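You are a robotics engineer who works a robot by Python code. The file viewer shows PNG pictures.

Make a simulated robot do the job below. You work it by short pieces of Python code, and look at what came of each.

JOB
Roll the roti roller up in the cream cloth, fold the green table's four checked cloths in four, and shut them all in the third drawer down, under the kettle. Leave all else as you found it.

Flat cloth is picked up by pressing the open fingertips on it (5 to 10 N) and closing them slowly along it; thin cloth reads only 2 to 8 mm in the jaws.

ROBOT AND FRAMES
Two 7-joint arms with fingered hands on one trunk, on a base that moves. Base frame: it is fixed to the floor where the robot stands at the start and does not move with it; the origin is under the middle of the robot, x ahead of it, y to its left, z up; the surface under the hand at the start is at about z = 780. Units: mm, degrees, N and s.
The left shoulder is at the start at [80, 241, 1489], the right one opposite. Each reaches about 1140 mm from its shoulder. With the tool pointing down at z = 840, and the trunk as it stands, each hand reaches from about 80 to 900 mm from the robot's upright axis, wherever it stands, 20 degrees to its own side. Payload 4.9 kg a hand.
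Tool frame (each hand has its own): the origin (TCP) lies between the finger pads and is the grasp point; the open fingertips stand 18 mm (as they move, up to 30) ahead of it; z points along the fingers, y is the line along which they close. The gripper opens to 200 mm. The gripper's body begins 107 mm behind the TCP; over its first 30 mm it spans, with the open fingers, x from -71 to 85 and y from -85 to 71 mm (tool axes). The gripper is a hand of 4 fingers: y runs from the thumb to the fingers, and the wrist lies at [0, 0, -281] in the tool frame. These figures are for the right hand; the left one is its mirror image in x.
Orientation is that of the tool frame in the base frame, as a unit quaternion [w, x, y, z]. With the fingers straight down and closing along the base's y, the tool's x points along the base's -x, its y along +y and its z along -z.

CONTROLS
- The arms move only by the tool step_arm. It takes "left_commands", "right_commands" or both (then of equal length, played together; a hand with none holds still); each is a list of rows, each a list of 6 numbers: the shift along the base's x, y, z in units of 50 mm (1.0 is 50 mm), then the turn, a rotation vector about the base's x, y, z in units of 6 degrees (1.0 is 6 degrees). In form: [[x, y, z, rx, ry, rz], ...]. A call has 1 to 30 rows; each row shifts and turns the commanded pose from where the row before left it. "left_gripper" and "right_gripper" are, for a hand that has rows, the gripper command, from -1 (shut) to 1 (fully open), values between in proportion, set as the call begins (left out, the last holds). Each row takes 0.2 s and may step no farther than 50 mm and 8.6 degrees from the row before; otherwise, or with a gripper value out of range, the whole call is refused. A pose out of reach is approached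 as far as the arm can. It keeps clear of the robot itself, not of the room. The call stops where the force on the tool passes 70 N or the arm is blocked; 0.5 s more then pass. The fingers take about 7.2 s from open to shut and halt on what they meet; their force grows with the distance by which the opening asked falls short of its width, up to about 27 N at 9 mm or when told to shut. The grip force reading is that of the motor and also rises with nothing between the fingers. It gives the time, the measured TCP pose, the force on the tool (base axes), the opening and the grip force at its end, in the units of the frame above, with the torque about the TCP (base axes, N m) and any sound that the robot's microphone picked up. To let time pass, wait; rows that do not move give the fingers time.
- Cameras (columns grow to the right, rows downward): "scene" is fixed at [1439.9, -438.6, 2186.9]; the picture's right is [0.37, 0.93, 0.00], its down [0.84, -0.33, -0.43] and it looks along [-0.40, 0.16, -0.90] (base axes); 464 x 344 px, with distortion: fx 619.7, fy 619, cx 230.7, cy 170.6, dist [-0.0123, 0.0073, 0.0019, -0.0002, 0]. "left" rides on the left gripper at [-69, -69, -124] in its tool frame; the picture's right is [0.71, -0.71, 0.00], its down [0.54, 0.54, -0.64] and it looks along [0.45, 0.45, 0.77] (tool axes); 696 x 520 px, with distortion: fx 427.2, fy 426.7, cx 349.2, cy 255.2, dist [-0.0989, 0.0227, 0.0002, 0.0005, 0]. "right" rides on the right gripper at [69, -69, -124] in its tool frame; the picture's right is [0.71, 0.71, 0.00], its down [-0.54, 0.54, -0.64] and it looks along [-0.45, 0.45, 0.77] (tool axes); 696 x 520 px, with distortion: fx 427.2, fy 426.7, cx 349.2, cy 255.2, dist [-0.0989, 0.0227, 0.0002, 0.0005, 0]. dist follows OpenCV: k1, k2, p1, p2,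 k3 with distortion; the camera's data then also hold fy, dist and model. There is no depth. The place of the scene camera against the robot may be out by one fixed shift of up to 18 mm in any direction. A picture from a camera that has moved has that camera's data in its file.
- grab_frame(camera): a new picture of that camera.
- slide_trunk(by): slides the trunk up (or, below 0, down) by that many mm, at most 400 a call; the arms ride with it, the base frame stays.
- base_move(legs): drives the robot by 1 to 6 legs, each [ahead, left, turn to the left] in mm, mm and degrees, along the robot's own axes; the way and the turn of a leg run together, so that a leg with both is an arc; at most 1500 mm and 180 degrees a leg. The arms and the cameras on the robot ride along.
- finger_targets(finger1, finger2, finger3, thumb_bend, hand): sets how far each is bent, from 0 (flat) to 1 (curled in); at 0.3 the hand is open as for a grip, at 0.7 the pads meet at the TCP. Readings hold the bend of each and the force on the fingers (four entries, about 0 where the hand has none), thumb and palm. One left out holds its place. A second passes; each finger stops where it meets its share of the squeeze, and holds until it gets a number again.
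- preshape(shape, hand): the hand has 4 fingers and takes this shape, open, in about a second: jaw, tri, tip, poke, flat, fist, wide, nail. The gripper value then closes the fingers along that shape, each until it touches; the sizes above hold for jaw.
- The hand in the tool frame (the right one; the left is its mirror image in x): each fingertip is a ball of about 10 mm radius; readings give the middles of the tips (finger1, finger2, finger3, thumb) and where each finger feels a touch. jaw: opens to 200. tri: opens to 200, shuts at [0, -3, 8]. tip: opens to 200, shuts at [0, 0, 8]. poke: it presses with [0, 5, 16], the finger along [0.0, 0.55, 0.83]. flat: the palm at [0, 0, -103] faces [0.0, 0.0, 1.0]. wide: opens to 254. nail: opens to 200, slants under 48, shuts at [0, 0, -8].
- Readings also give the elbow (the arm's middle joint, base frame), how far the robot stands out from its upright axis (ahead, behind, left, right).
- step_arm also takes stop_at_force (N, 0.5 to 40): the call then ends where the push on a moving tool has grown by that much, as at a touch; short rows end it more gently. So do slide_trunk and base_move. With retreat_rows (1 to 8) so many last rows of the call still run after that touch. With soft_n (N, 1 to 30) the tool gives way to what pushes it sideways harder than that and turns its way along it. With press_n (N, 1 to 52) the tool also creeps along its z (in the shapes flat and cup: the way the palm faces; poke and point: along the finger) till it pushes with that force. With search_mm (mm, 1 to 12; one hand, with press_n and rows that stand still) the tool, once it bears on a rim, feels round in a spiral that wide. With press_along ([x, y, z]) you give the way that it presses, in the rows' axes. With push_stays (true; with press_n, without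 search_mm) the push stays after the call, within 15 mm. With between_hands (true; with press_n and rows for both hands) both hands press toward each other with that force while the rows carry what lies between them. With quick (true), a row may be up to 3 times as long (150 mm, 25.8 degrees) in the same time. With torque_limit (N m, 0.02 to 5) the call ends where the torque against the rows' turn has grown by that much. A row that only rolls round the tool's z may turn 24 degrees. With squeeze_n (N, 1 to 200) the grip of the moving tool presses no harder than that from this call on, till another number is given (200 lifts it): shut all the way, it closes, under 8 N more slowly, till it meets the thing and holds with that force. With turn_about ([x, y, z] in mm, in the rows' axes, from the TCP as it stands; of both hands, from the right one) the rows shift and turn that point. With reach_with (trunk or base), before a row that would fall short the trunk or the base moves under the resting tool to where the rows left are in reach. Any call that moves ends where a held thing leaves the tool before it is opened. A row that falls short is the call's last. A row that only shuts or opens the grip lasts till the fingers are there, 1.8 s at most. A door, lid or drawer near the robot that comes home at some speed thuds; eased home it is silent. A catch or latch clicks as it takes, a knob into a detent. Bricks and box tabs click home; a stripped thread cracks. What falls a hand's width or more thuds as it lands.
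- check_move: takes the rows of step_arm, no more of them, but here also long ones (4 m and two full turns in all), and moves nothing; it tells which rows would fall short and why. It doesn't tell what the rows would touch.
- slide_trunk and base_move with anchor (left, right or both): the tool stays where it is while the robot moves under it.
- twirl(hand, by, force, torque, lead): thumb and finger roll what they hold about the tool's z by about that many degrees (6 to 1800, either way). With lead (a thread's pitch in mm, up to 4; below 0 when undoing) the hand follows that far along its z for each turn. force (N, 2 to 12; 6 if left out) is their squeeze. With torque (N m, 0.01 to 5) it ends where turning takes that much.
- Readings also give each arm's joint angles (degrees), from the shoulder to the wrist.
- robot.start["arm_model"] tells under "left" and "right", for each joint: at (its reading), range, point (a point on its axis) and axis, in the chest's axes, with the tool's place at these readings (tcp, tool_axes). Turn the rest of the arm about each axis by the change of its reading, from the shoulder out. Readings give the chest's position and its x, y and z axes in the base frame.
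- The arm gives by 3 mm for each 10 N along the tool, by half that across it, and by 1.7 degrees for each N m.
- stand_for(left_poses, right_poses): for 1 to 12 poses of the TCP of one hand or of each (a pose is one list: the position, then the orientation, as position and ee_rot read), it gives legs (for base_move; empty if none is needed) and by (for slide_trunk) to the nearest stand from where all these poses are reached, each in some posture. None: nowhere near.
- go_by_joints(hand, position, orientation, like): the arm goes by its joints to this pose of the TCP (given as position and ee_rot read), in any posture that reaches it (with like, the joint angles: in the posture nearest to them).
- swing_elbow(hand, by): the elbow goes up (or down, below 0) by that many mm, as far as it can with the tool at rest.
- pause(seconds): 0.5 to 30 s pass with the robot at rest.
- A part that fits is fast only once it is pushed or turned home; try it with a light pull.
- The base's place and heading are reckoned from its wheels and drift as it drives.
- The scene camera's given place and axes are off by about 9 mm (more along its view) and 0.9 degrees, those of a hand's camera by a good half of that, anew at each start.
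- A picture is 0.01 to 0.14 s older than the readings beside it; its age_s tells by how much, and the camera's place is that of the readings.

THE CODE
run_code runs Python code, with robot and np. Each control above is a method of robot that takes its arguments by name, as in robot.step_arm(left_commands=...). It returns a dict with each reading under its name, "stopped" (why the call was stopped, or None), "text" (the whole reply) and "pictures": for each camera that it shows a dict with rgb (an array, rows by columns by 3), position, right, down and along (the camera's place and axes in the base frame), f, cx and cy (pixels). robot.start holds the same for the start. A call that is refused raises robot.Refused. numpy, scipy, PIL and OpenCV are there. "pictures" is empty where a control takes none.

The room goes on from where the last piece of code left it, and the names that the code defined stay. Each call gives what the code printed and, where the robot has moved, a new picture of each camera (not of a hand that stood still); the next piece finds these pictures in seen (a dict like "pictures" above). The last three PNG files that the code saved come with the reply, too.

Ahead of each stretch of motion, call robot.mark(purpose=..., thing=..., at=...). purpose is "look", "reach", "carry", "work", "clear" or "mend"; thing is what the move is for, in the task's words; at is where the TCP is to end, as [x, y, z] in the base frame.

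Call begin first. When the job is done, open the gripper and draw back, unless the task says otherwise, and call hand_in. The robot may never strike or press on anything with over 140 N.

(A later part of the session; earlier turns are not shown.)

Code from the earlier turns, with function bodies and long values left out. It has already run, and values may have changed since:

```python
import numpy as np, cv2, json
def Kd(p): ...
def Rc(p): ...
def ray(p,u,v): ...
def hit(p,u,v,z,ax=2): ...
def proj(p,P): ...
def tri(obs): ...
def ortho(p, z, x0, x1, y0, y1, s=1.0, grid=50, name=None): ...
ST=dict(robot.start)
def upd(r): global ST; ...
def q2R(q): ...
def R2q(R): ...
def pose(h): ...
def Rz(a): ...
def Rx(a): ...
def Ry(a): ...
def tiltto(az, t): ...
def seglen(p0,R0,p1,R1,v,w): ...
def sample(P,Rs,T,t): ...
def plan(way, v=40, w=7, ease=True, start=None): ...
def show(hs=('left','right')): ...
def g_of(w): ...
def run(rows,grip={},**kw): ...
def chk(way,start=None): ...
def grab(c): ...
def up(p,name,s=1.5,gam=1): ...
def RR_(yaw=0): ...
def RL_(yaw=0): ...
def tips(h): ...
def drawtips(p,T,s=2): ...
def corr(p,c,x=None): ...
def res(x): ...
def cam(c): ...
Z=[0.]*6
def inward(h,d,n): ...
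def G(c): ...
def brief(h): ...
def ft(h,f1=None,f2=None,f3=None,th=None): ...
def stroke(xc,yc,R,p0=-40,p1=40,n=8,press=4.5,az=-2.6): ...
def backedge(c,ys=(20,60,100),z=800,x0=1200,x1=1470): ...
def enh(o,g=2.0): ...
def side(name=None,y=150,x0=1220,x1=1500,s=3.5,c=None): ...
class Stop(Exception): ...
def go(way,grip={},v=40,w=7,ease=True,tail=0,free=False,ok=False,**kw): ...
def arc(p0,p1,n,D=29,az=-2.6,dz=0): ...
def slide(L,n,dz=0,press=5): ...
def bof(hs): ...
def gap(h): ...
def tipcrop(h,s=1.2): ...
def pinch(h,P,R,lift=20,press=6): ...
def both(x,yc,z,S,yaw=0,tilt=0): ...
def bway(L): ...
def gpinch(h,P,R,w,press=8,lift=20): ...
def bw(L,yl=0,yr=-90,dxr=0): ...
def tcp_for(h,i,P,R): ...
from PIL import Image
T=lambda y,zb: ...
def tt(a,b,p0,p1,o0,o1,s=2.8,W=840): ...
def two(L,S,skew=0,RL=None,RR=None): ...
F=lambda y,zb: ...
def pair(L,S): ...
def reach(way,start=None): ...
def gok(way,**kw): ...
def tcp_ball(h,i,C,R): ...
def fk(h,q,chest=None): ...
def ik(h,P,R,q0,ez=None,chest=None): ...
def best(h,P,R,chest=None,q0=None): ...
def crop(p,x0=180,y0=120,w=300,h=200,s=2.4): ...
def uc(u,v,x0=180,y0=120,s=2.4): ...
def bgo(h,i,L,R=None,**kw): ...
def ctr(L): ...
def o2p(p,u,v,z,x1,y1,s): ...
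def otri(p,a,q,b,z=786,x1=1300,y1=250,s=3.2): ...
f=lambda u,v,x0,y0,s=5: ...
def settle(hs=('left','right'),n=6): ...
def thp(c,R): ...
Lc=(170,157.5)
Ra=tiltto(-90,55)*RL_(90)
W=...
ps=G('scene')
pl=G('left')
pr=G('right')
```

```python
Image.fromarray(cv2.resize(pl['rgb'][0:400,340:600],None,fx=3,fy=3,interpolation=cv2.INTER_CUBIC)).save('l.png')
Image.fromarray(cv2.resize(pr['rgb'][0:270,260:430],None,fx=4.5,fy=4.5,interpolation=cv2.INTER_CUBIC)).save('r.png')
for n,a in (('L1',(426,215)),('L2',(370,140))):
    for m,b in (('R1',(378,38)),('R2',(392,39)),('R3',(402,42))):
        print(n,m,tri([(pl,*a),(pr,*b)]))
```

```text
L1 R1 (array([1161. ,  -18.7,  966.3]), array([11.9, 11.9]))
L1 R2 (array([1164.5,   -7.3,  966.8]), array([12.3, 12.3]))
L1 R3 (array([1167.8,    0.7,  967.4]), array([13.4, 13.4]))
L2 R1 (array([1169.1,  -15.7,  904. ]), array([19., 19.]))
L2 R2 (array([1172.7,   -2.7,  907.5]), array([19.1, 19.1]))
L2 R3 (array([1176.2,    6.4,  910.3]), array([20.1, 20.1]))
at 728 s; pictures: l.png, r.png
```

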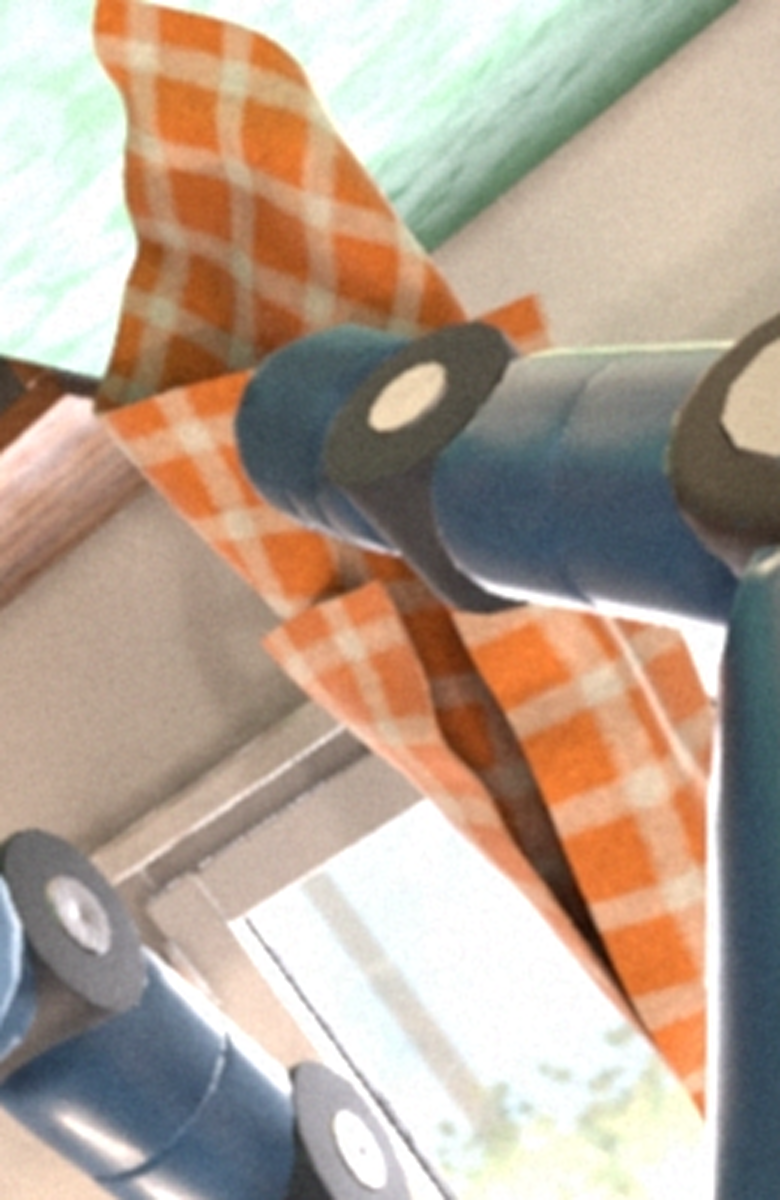

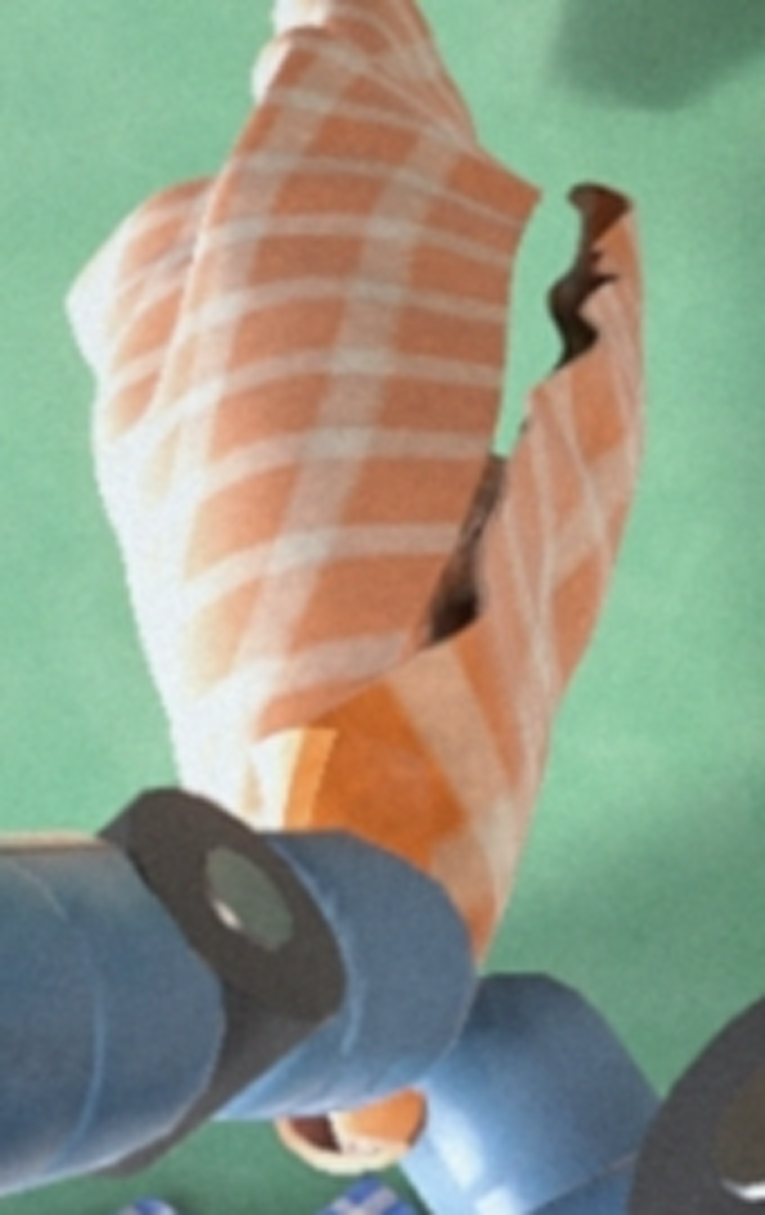

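```python
fl=lambda u,v:(340+(u+.5)/3-.5,(v+.5)/3-.5); frr=lambda u,v:(260+(u+.5)/4.5-.5,(v+.5)/4.5-.5); fs=lambda u,v:(240+(u+.5)/4-.5,120+(v+.5)/4-.5)
print('A',tri([(pl,*fl(382,581)),(pr,*frr(541,190))]))
print('lowest',tri([(pl,*fl(97,3)),(ps,*fs(445,627))]))
print('Cbend',tri([(pl,*fl(538,295)),(ps,*fs(514,592))]))
im=cv2.resize(pl['rgb'][0:400,340:600],None,fx=3,fy=3,interpolation=cv2.INTER_CUBIC).copy()
for k,(uv,col) in enumerate((((570,192),(0,255,0)),((600,185),(0,255,255)),((632,205),(255,0,255)),((612,280),(255,255,255)),((550,300),(255,255,0)),((532,400),(0,0,255)))):
    for z in np.arange(900,1120,10):
        X=hit(pr,*frr(*uv),z);q=proj(pl,X)[0];q=((q[0]-340)*3,q[1]*3)
        cv2.circle(im,(int(q[0]),int(q[1])),3,col,-1)
        if z%50==0: cv2.putText(im,str(z),(int(q[0])+4,int(q[1])),0,.45,col,1)
Image.fromarray(im).save('l.png')
for z in (930,950,970): print(z,[hit(pr,*frr(*uv),z).round() for uv in ((570,192),(600,185),(632,205))])
```

```text
A (array([1177.9,  -21.4,  967.9]), array([1.9, 1.9]))
lowest (array([1216.8,  -46. ,  811. ]), array([10.1, 10.1]))
Cbend (array([1243.5,  -41.5,  937.4]), array([2., 2.]))
930 [array([1187.,  -15.,  930.]), array([1188.,   -9.,  930.]), array([1193.,   -3.,  930.])]
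950 [array([1182.,  -15.,  950.]), array([1182.,   -9.,  950.]), array([1188.,   -4.,  950.])]
970 [array([1177.,  -16.,  970.]), array([1177.,  -10.,  970.]), array([1183.,   -5.,  970.])]
at 728 s; pictures: l.png
```

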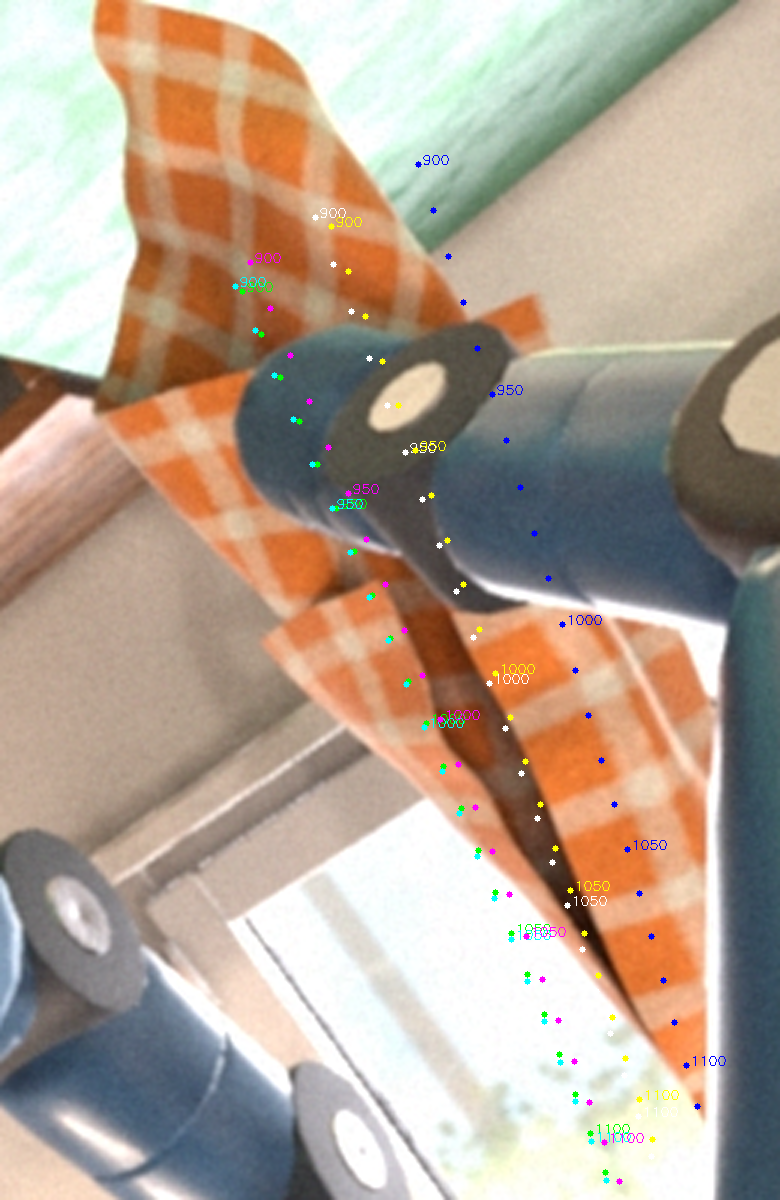

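```python
robot.mark(purpose='mend',thing='orange checked cloth',at=[1160,-130,828])
W={'left':[((1150,230,1000),tiltto(-90,35)*RL_(55)),((1130,400,1040),tiltto(-90,10)*RL_(15)),((1130,470,1040),RL_(0))],
   'right':[((1168,-20,1236),None),((1162,130,1236),None),((1160,215,1225),None)]}
gok(W,v=32,w=8)
W={'right':[((1160,205,1170),None),((1160,110,1030),None),((1160,-10,900),None),((1160,-130,828),RR_(-45))],
   'left':[((1130,465,1030),None),((1135,400,1000),None),((1145,290,940),None),((1160,190,895),None)]}
gok(W,v=26,w=7);brief('left');brief('right');print(gap('right'))
ps=G('scene');pl=G('left');pr=G('right')
Image.fromarray(np.hstack([ortho(ps,786,1050,1330,-160,300,s=1.8),ortho(pl,786,1050,1330,-160,300,s=1.8)])).save('o.png')
```

```text
left 737.9 [1159.3, 189.6, 895.2] F [-0.3, 0.2, -0.9] w 133.6 g 0.2 b [0.03, 0.55, 1.0, 0.55] tips [[-140.3, -9.3], [47.1, 7.8], [-25.8, -56.1], [-47.2, 8.2]] 
right 737.9 [1159.6, -130.5, 827.2] F [0.1, 1.0, 0.5] w 51.8 g 0.0 b [1.0, 0.7, 0.01, 0.7] tips [[-26.4, -56.9], [12.9, 6.6], [-140.5, -9.8], [-4.6, 4.1]] 
17.695762204550558
at 738 s; pictures: scene, right, left, o.png
```

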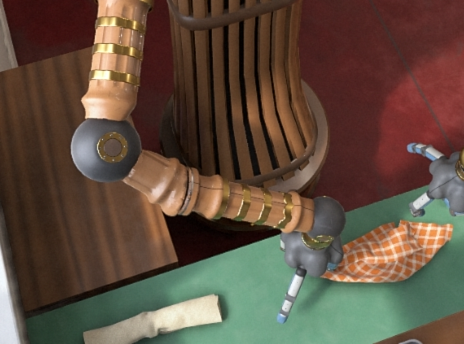

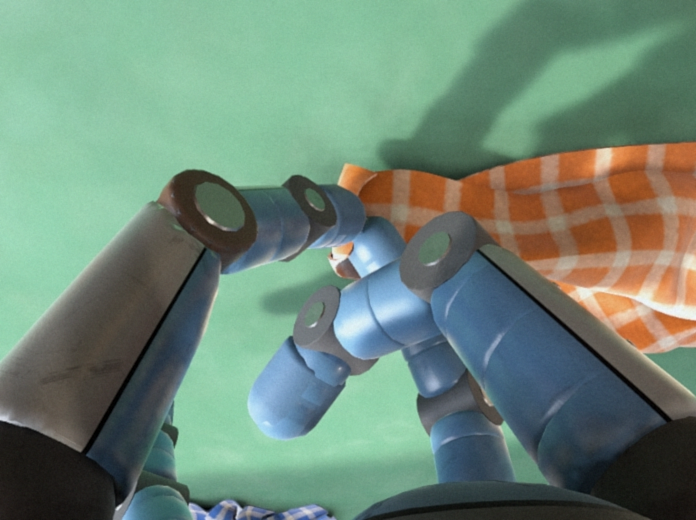

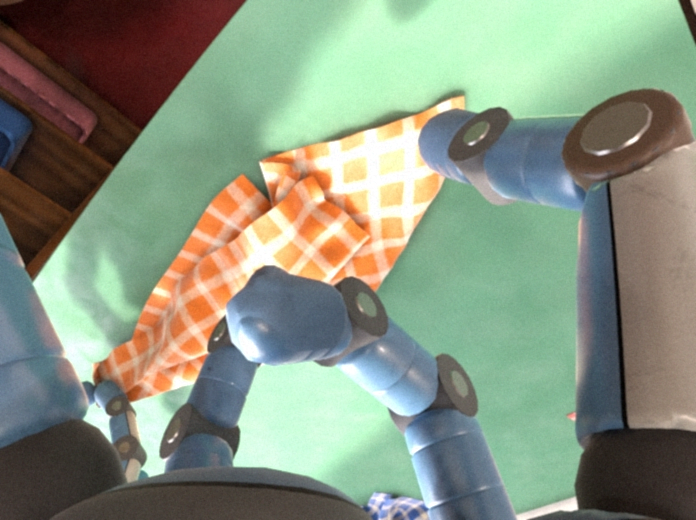

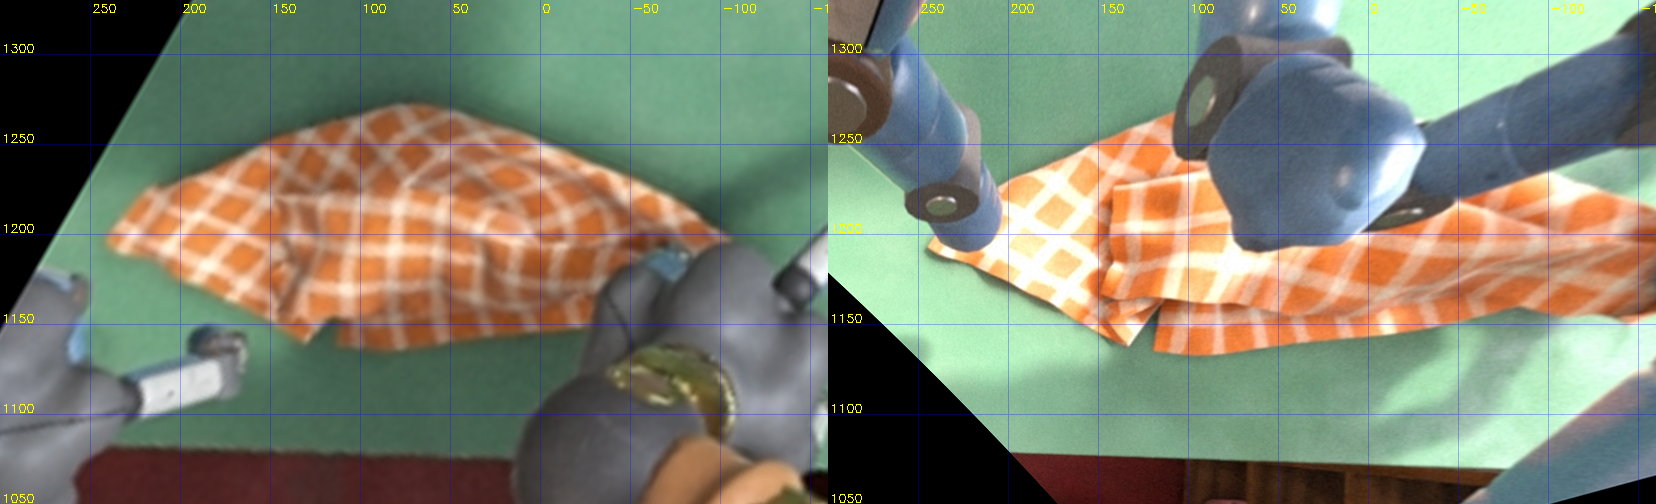

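```python
Image.fromarray(cv2.resize(pl['rgb'][120:330,170:420],None,fx=5,fy=5,interpolation=cv2.INTER_CUBIC)).save('l.png')
Image.fromarray(cv2.resize(ps['rgb'][205:295,335:460],None,fx=10,fy=10,interpolation=cv2.INTER_CUBIC)).save('s.png')
```

```text
at 738 s; pictures: l.png, s.png
```

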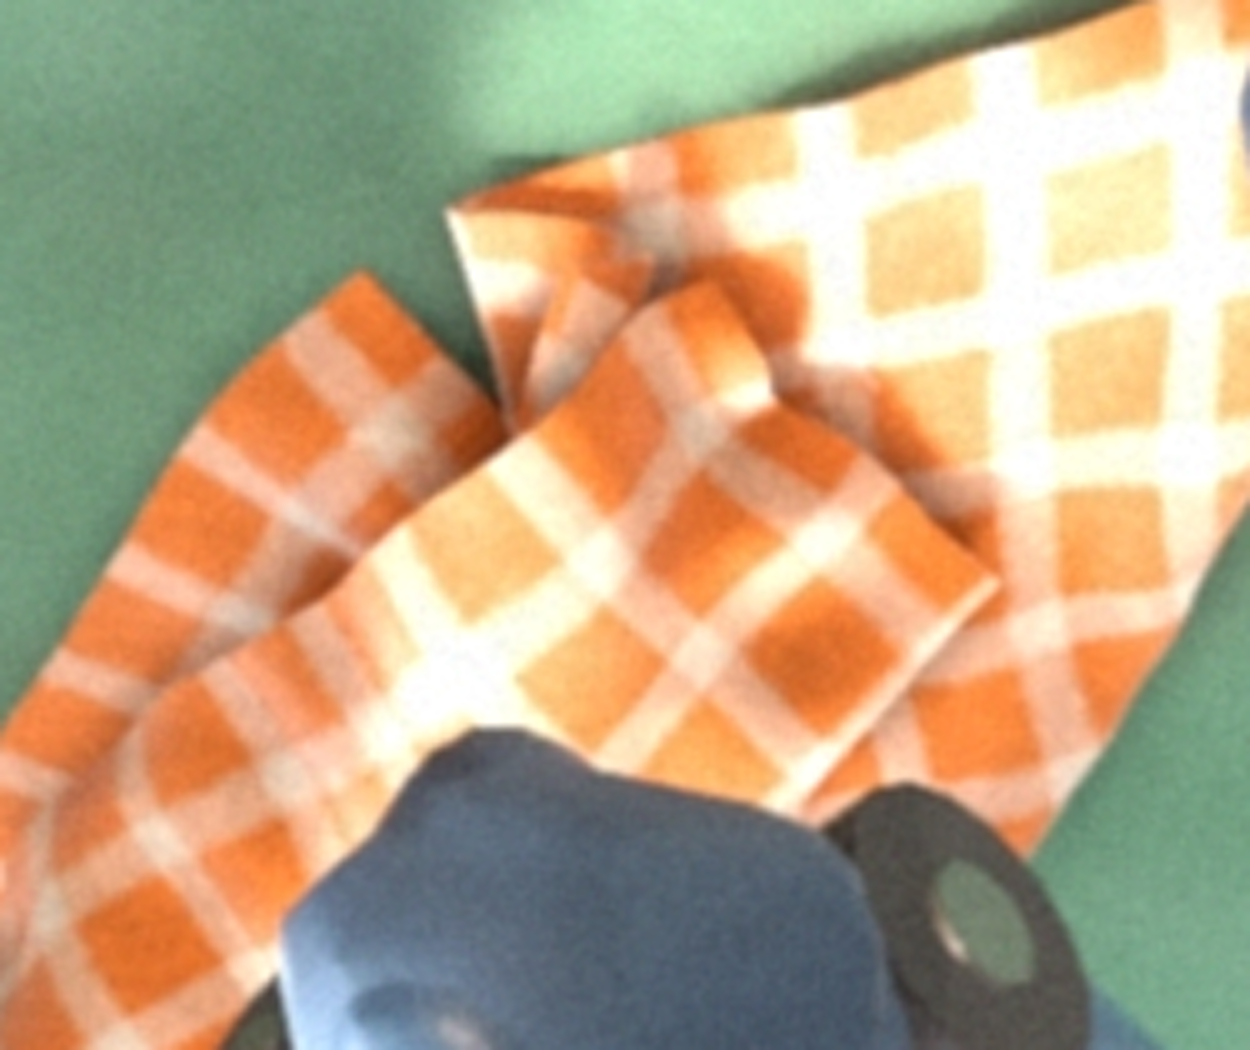

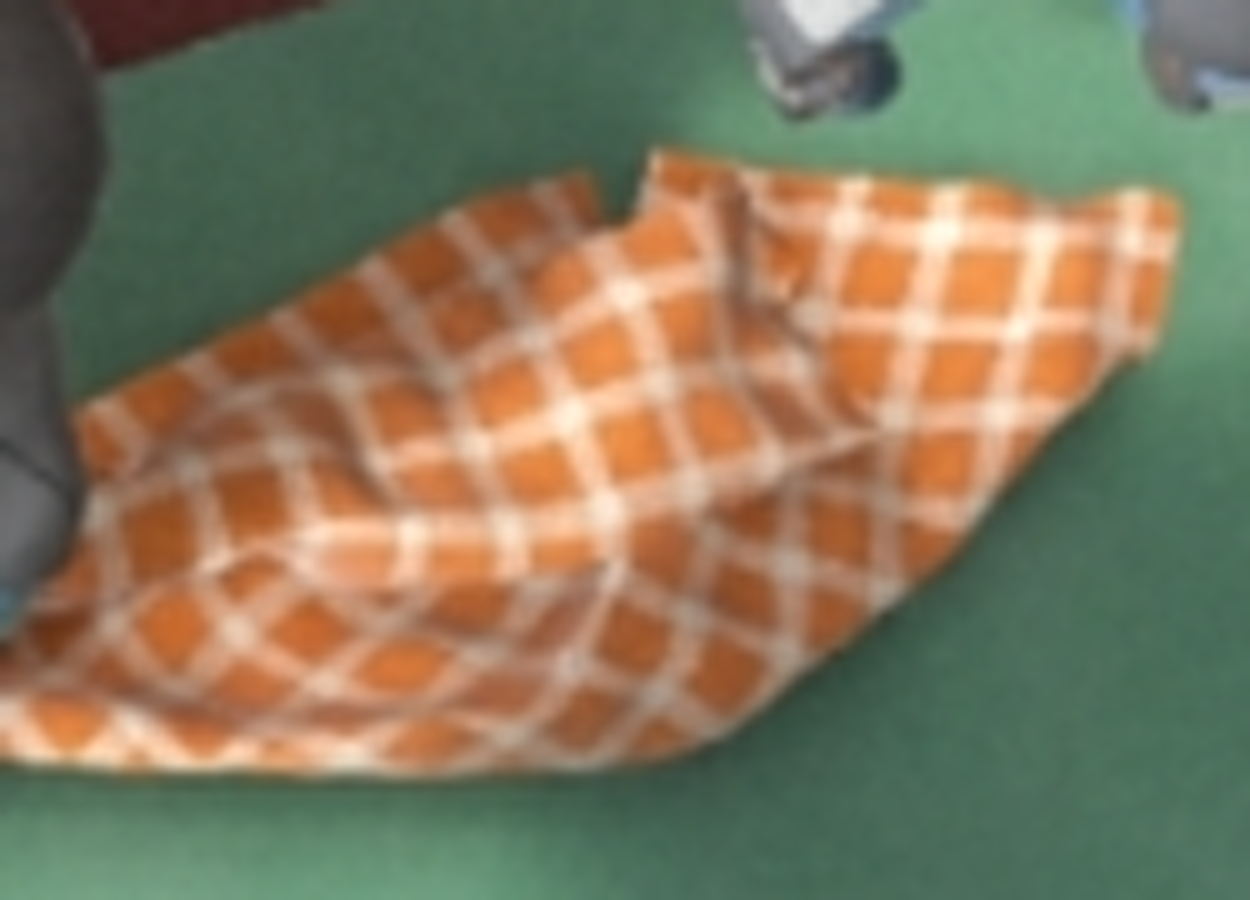

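```python
fl=lambda u,v:(170+(u+.5)/5-.5,120+(v+.5)/5-.5); fs=lambda u,v:(335+(u+.5)/10-.5,205+(v+.5)/10-.5)
for n,a,b in (('x11',(705,428),(712,272)),('x21',(597,565),(622,292)),('x31',(440,690),(532,338)),('x12',(825,540),(735,352)),('x22',(700,660),(650,380)),('far',(998,580),(880,430)),('A',(362,270),(590,172)),('fold',(446,208),(655,150))):
    print(n,tri([(pl,*fl(*a)),(ps,*fs(*b))]))
for z in (790,795,800,805): print(z,[hit(pl,*fl(*a),z)[:2].round() for a in ((712,282),(630,320),(510,445),(385,535),(775,400))])
```

```text
x11 (array([1176.3,  130.7,  788.3]), array([4.7, 4.7]))
x21 (array([1176.3,  107. ,  794.4]), array([6.7, 6.7]))
x31 (array([1176.5,   79.1,  797. ]), array([3.2, 3.2]))
x12 (array([1197.5,  127.8,  789. ]), array([6.8, 6.8]))
x22 (array([1197.3,  103.7,  793.3]), array([6.5, 6.5]))
far (array([1222. ,  144.8,  792.8]), array([0.2, 0.2]))
A (array([1137.1,  116. ,  779.6]), array([0.6, 0.6]))
fold (array([1138.7,  132. ,  782.7]), array([0.3, 0.3]))
790 [array([1166.,  150.]), array([1163.,  139.]), array([1164.,  114.]), array([1160.,   91.]), array([1183.,  143.])]
795 [array([1165.,  153.]), array([1161.,  142.]), array([1162.,  118.]), array([1159.,   95.]), array([1181.,  146.])]
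800 [array([1163.,  155.]), array([1160.,  144.]), array([1160.,  121.]), array([1158.,   99.]), array([1179.,  148.])]
805 [array([1161.,  157.]), array([1158.,  147.]), array([1159.,  124.]), array([1156.,  102.]), array([1177.,  151.])]
at 738 s; pictures: none, as the robot has not moved
```

```python
robot.mark(purpose='reach',thing='orange checked cloth',at=[1174,106,803])
ft('left',None,.68,None,.585)
gok({'left':[((1168,135,865),None),((1174,107,828),RL_(0))]},v=20);brief('left')
pl2=G('left');Image.fromarray(cv2.resize(pl2['rgb'][70:330,220:500],None,fx=4,fy=4,interpolation=cv2.INTER_CUBIC)).save('l.png')
Image.fromarray(np.hstack([ortho(pl,793,1120,1240,60,180,s=6,grid=20),ortho(pl2,793,1120,1240,60,180,s=6,grid=20)])).save('o.png')
```

```text
left 739.6 [1159.3, 189.4, 895.2] F [-0.1, 0.1, -0.9] w 131.8 g 0.0 b [0.03, 0.68, 1.0, 0.58] tips [[-140.3, -9.3], [14.9, 7.8], [-25.8, -56.1], [-39.7, 8.4]] 
left 741.4 [1173.3, 106.4, 828.2] F [0.3, -1.9, 0.4] w 131.8 g 0.0 b [0.03, 0.68, 1.0, 0.58] tips [[-140.3, -9.3], [14.9, 7.8], [-25.8, -56.1], [-39.7, 8.4]]
at 741 s; pictures: scene, left, l.png, o.png
```

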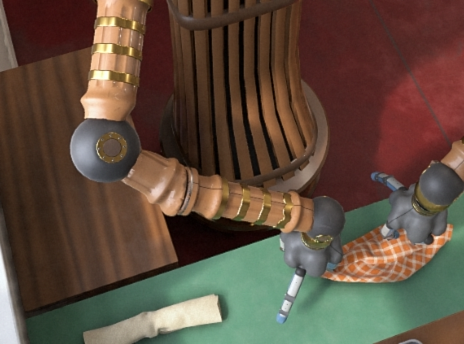

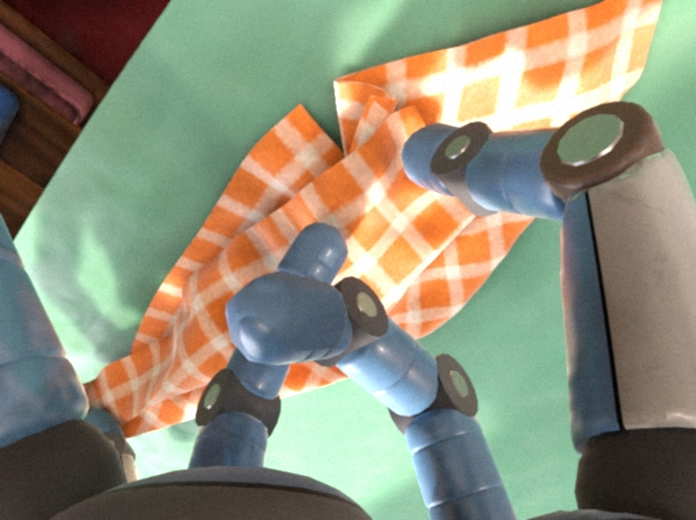

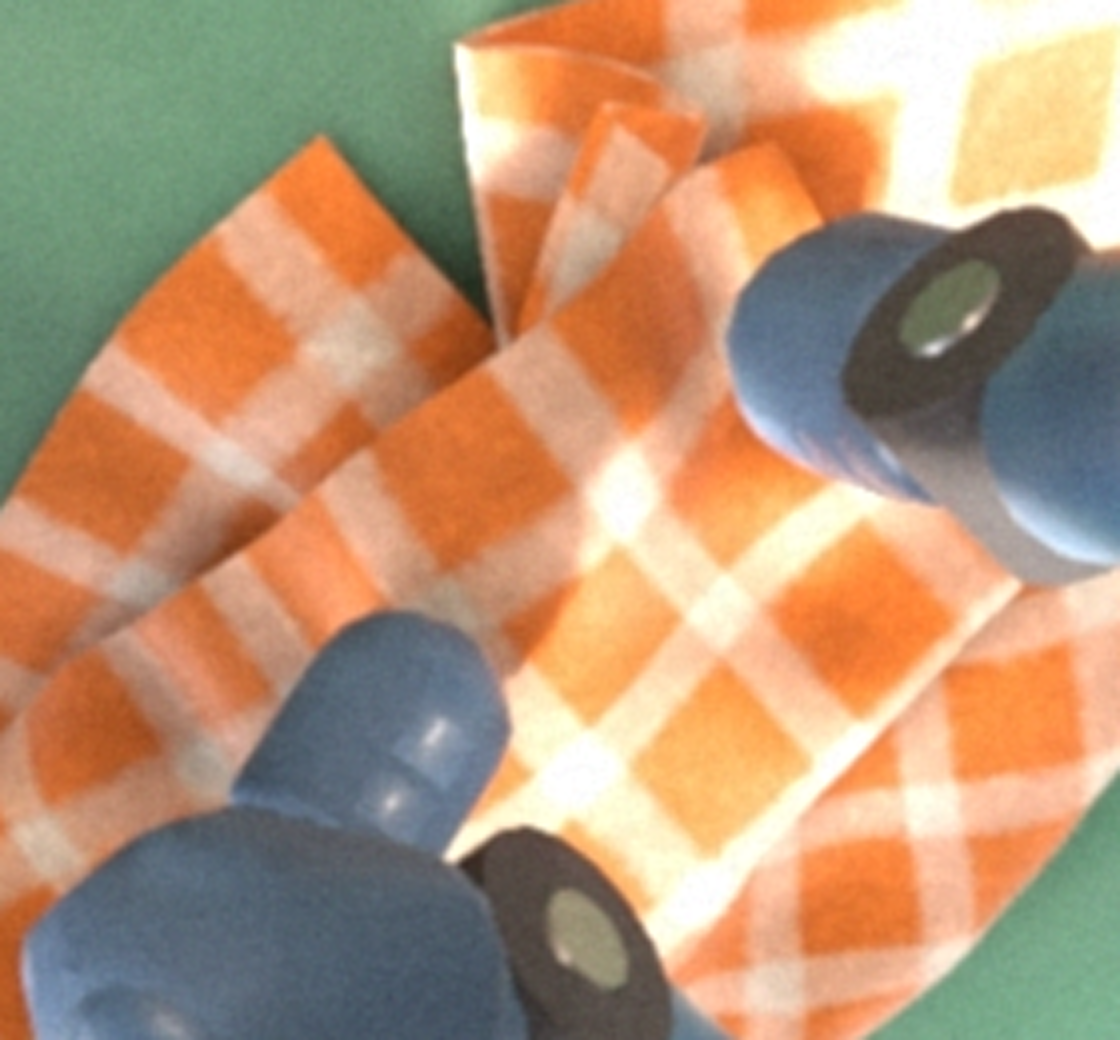

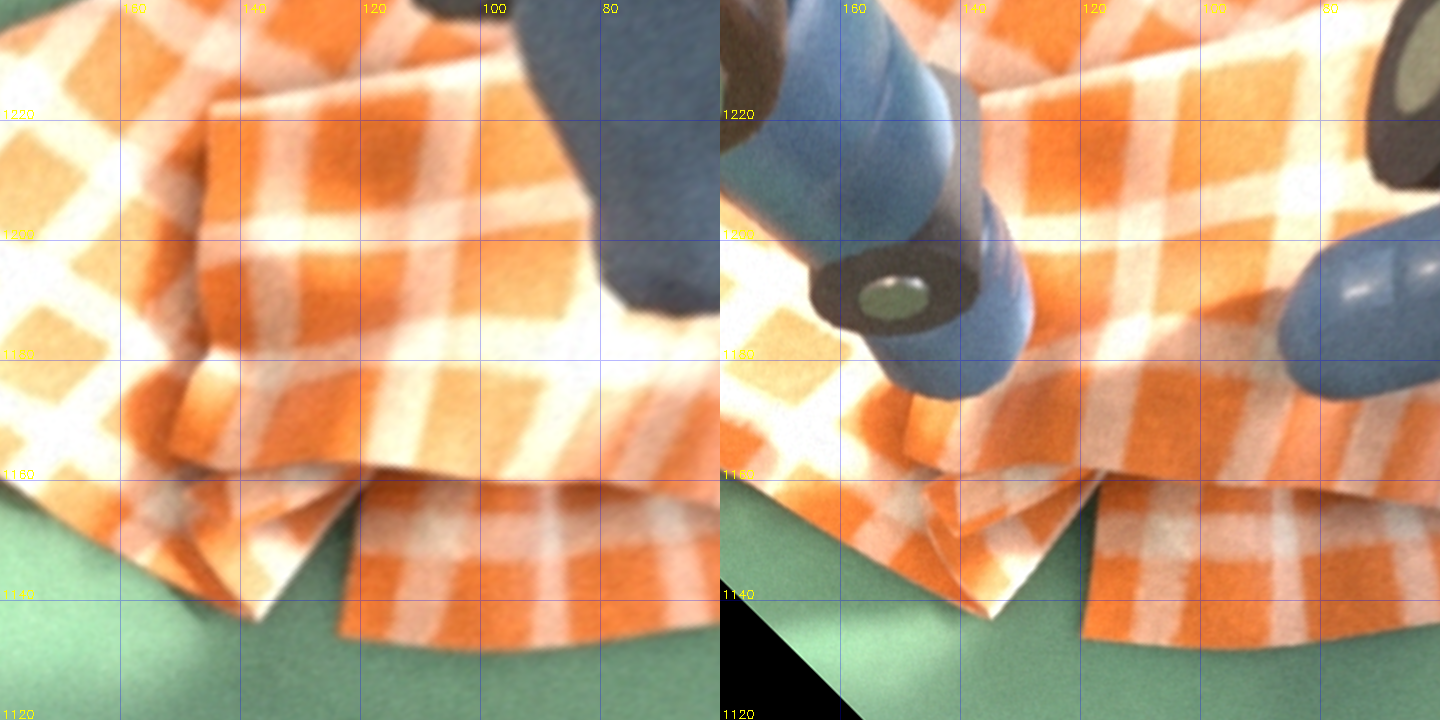

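```python
gok({'left':[((1175,104,812),None),((1175,103.5,804),None)]},v=10)
run({'left':[Z]*3},press_n=4.5);brief('left');fr=[crop(G('left'),200,90)]
ft('left',None,.68,None,.68);ft('left',None,.68,None,.68);fr.append(crop(G('left'),200,90))
ft('left',None,.77,None,.77);fr.append(crop(G('left'),200,90))
gok({'left':[((1173,104,850),None)]},v=14);brief('left');print(gap('left'));fr.append(crop(G('left'),200,90))
Image.fromarray(np.vstack([np.hstack(fr[:2]),np.hstack(fr[2:])])).save('l.png')
```

```text
left 743.4 [1175.7, 103.5, 802.5] F [-0.1, -1.1, 2.3] w 131.8 g 0.1 b [0.03, 0.68, 1.0, 0.58] tips [[-140.3, -9.3], [14.1, 7.8], [-25.8, -56.1], [-39.7, 8.4]] 
left 744.7 [1175.8, 103.8, 802.6] F [-0.7, -0.8, 1.8] w 126.7 g 0.0 b [0.03, 0.68, 1.0, 0.69] tips [[-140.3, -9.3], [15.1, 8.8], [-25.8, -56.1], [-15.5, 8.4]] 
left 745.8 [1175.8, 103.8, 802.7] F [-0.9, -0.6, 2.0] w 126.7 g 0.1 b [0.03, 0.68, 1.0, 0.71] tips [[-140.3, -9.3], [15.1, 8.8], [-25.8, -56.1], [-14.5, 6.5]] 
left 746.7 [1175.7, 104.2, 802.9] F [-0.8, 0.1, 2.6] w 126.0 g 0.0 b [0.03, 0.68, 1.0, 0.7] tips [[-140.3, -9.3], [15.1, 8.8], [-25.8, -56.1], [-6.3, 6.1]] 
left 748.2 [1173.0, 103.7, 849.1] F [0.6, -1.4, -0.1] w 126.0 g 0.1 b [0.03, 0.68, 1.0, 0.71] tips [[-140.3, -9.3], [15.1, 8.8], [-25.8, -56.1], [-6.2, 5.0]] 
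21.636543161974835
at 748 s; pictures: scene, left, l.png
```

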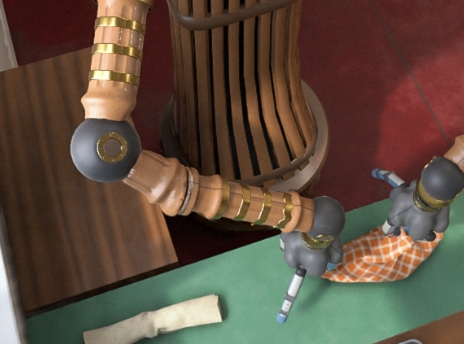

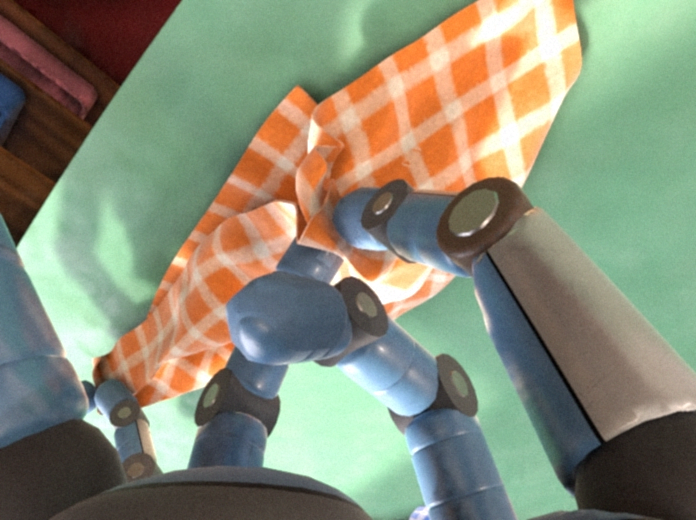

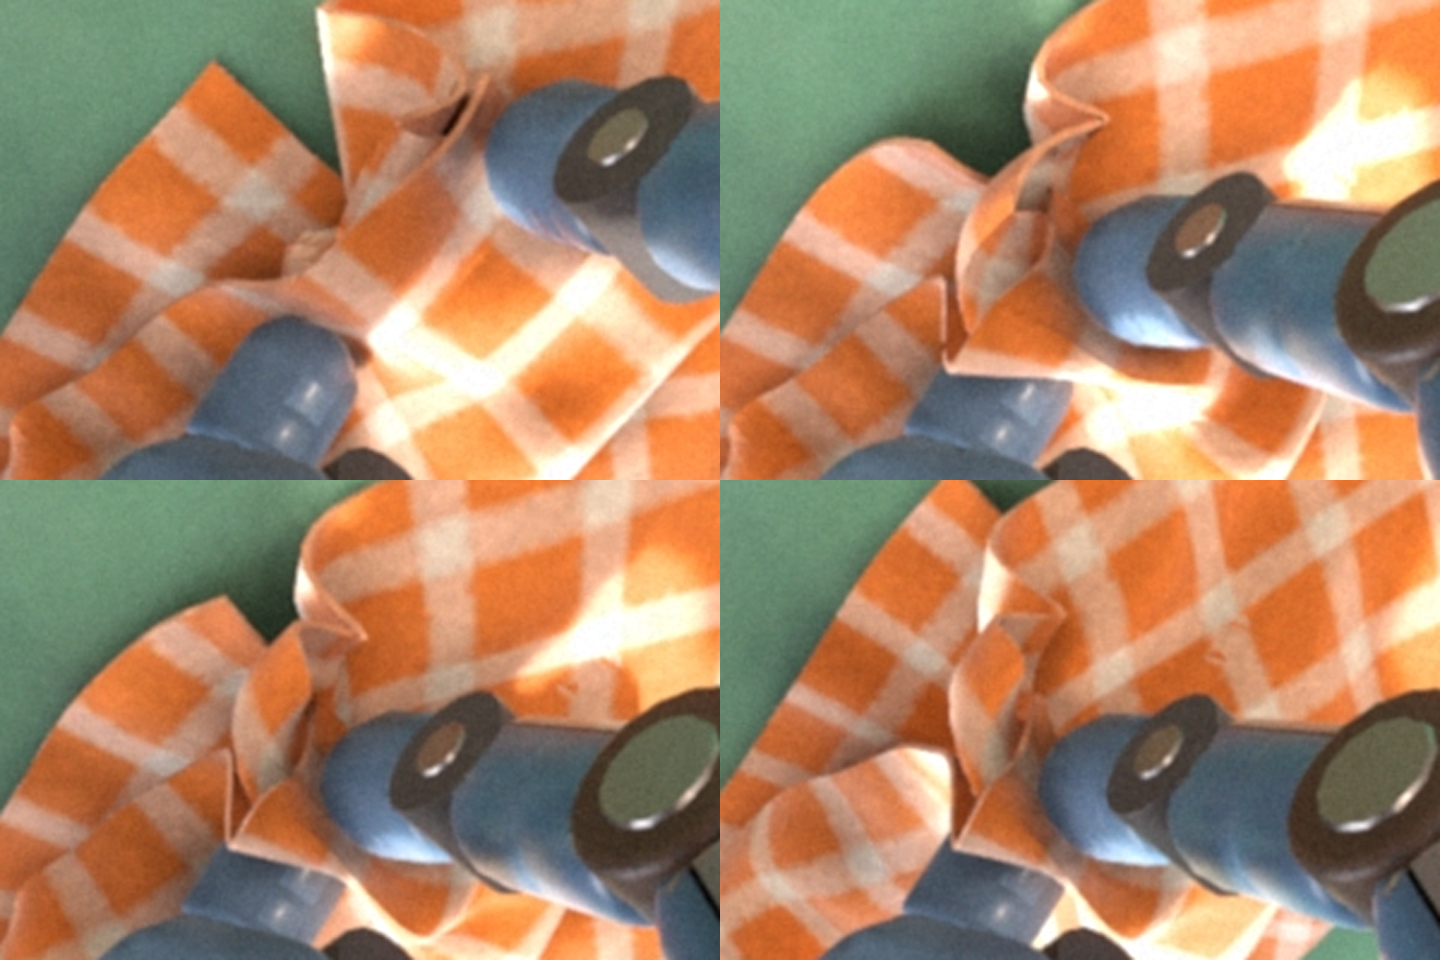

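```python
robot.mark(purpose='work',thing='orange checked cloth',at=[1165,100,930])
gok({'left':[((1165,100,930),None)],'right':[((1162,-125,905),RR_(-25))]},v=18);brief('left');print(gap('left'),gap('right'))
ps=G('scene');Image.fromarray(cv2.resize(ps['rgb'][170:300,320:464],None,fx=7,fy=7,interpolation=cv2.INTER_CUBIC)).save('s.png')
```

```text
left 750.5 [1164.8, 99.4, 930.3] F [-0.9, -1.5, -1.0] w 126.0 g 0.0 b [0.03, 0.68, 1.0, 0.71] tips [[-140.3, -9.3], [15.1, 8.8], [-25.8, -56.1], [-6.2, 5.0]] 
21.636543161974835 17.695762204550558
at 751 s; pictures: scene, right, left, s.png
```

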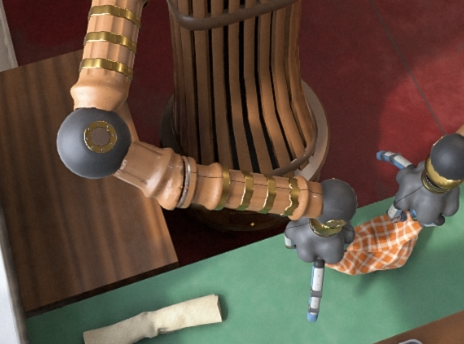

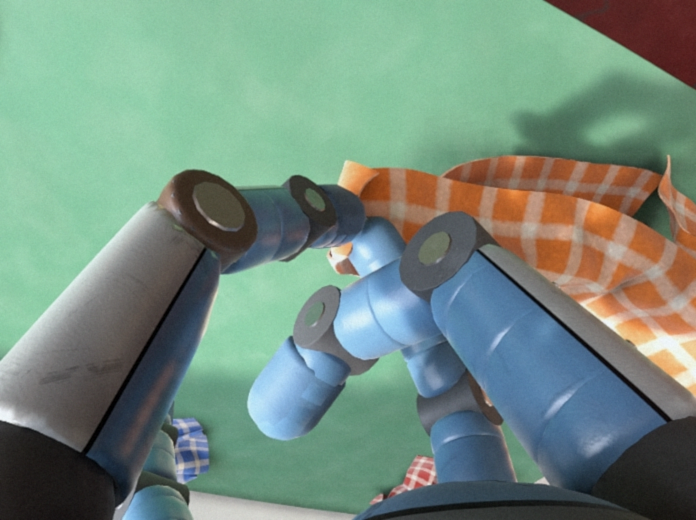

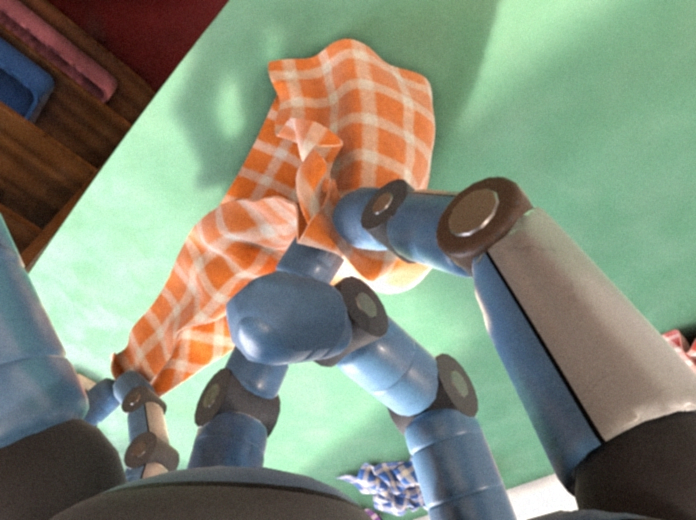

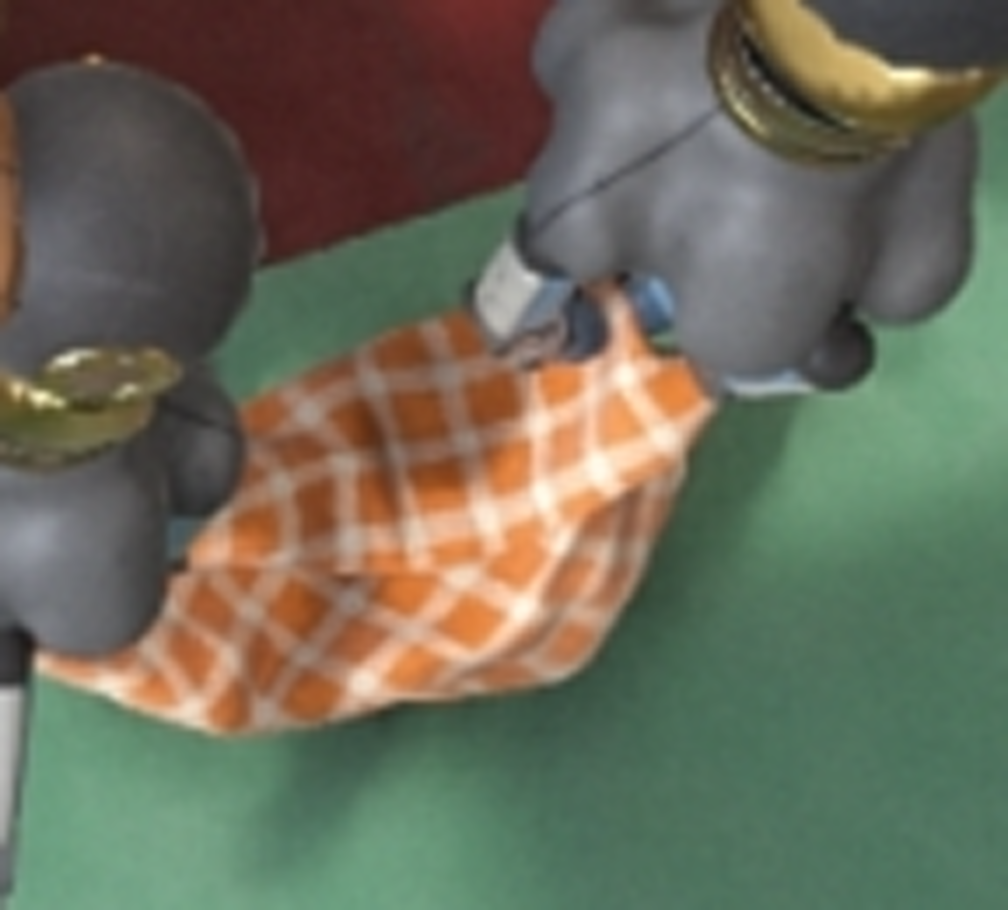

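```python
robot.mark(purpose='mend',thing='orange checked cloth',at=[1290,50,815])
gok({'left':[((1195,95,915),None),((1245,72,860),None),((1295,50,818),None)],'right':[((1192,-130,897),RR_(-18)),((1242,-153,858),RR_(-8)),((1292,-175,822),RR_(0))]},v=20)
ps=G('scene');pl=G('left');Image.fromarray(np.hstack([ortho(ps,784,1050,1380,-200,260,s=1.8),ortho(pl,784,1050,1380,-200,260,s=1.8)])).save('o.png')
```

```text
at 753 s; pictures: scene, right, left, o.png
```

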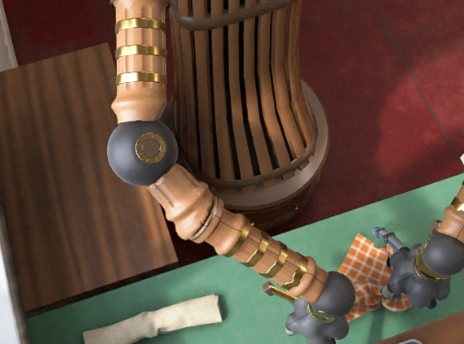

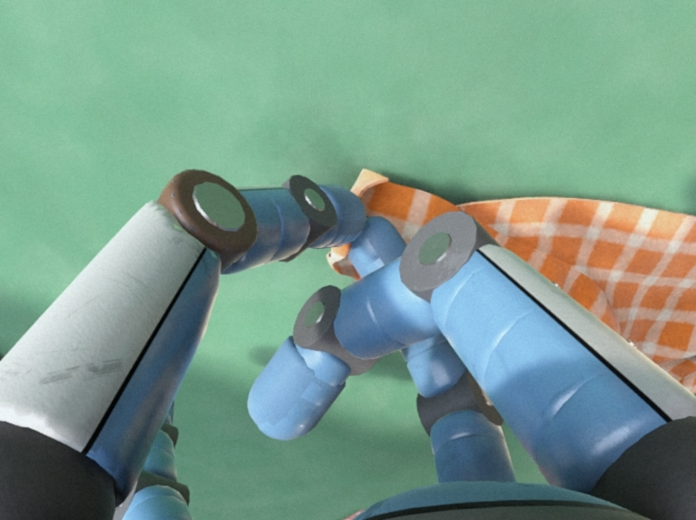

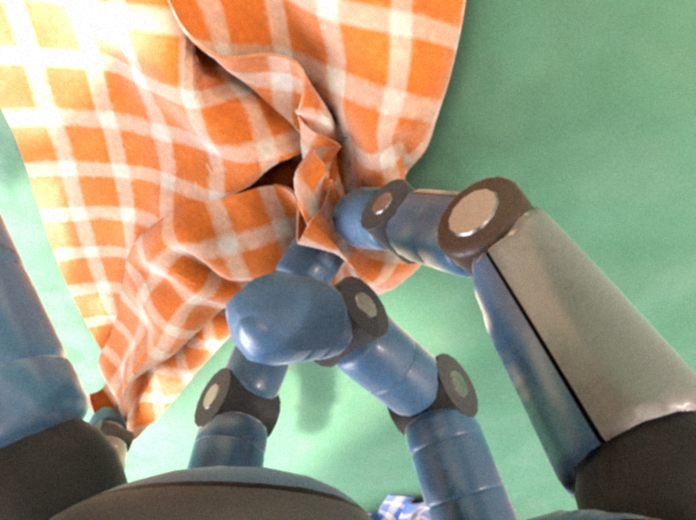

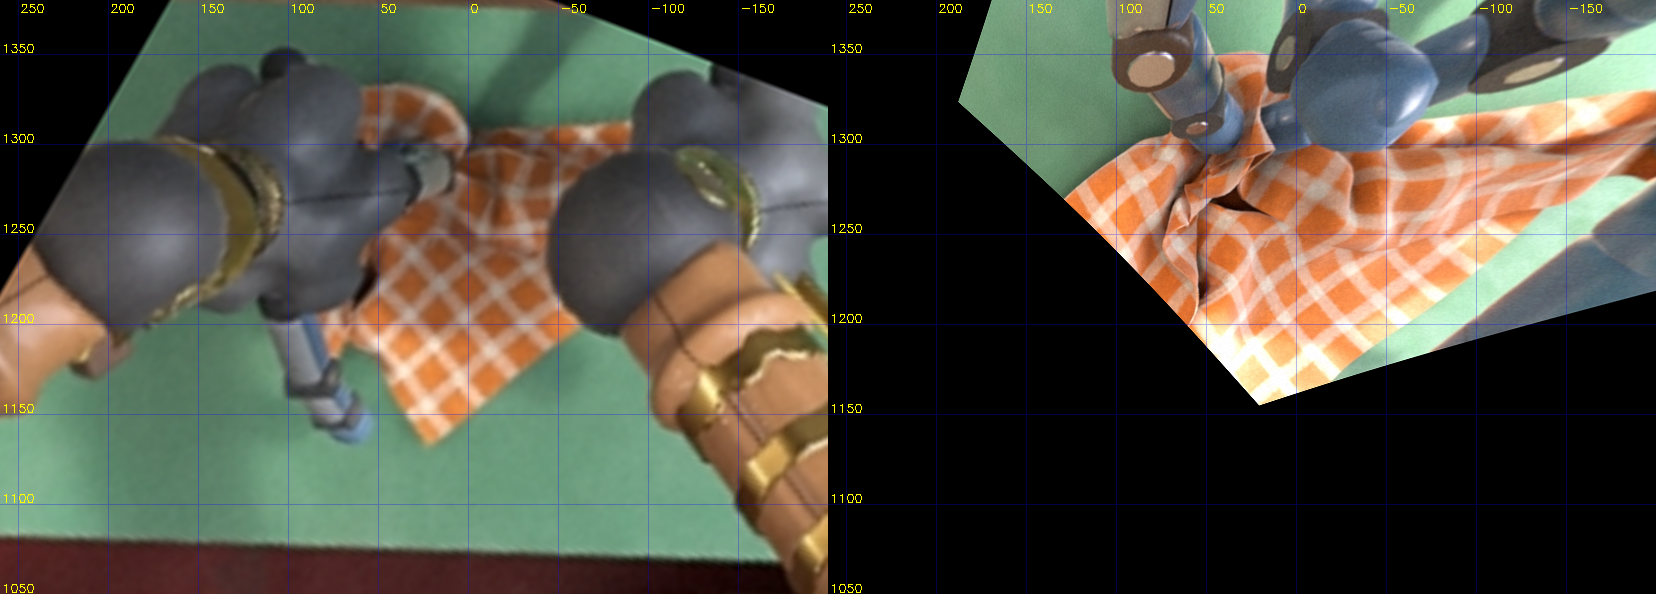

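```python
robot.mark(purpose='clear',thing='orange checked cloth',at=[1210,130,885])
ft('left',None,.62,None,.585);ft('right',None,.62,None,.585)
gok({'left':[((1293,52,850),None),((1215,130,890),None)],'right':[((1290,-175,855),None),((1190,-110,890),RR_(-20))]},v=25)
ft('left',None,.68,None,.585);ft('right',None,.68,None,.585)
ps=G('scene');pl=G('left');pr=G('right');Image.fromarray(np.hstack([ortho(pl,783,1080,1360,-60,220,s=2.9),ortho(pr,783,1080,1360,-60,220,s=2.9)])).save('o.png')
```

```text
left 754.6 [1294.7, 49.9, 817.9] F [-0.6, -1.5, -0.8] w 131.0 g 0.1 b [0.03, 0.62, 1.0, 0.58] tips [[-140.3, -9.3], [28.9, 8.4], [-25.8, -56.1], [-38.7, 8.5]] 
right 756.0 [1292.4, -175.5, 822.0] F [-1.1, 0.0, -0.4] w 63.0 g 0.0 b [1.0, 0.62, 0.01, 0.58] tips [[-26.4, -56.9], [28.3, 8.6], [-140.5, -9.8], [-36.6, 5.6]] 
left 759.7 [1214.4, 130.5, 890.4] F [-0.3, -1.1, -0.2] w 131.4 g 0.0 b [0.03, 0.68, 1.0, 0.58] tips [[-140.3, -9.3], [14.7, 9.4], [-25.8, -56.1], [-40.0, 8.1]] 
right 760.7 [1190.0, -109.5, 890.5] F [0.8, 0.2, 0.6] w 65.9 g 0.1 b [1.0, 0.68, 0.01, 0.58] tips [[-26.4, -56.9], [15.9, 7.9], [-140.5, -9.8], [-40.0, 8.1]]
at 761 s; pictures: scene, right, left, o.png
```

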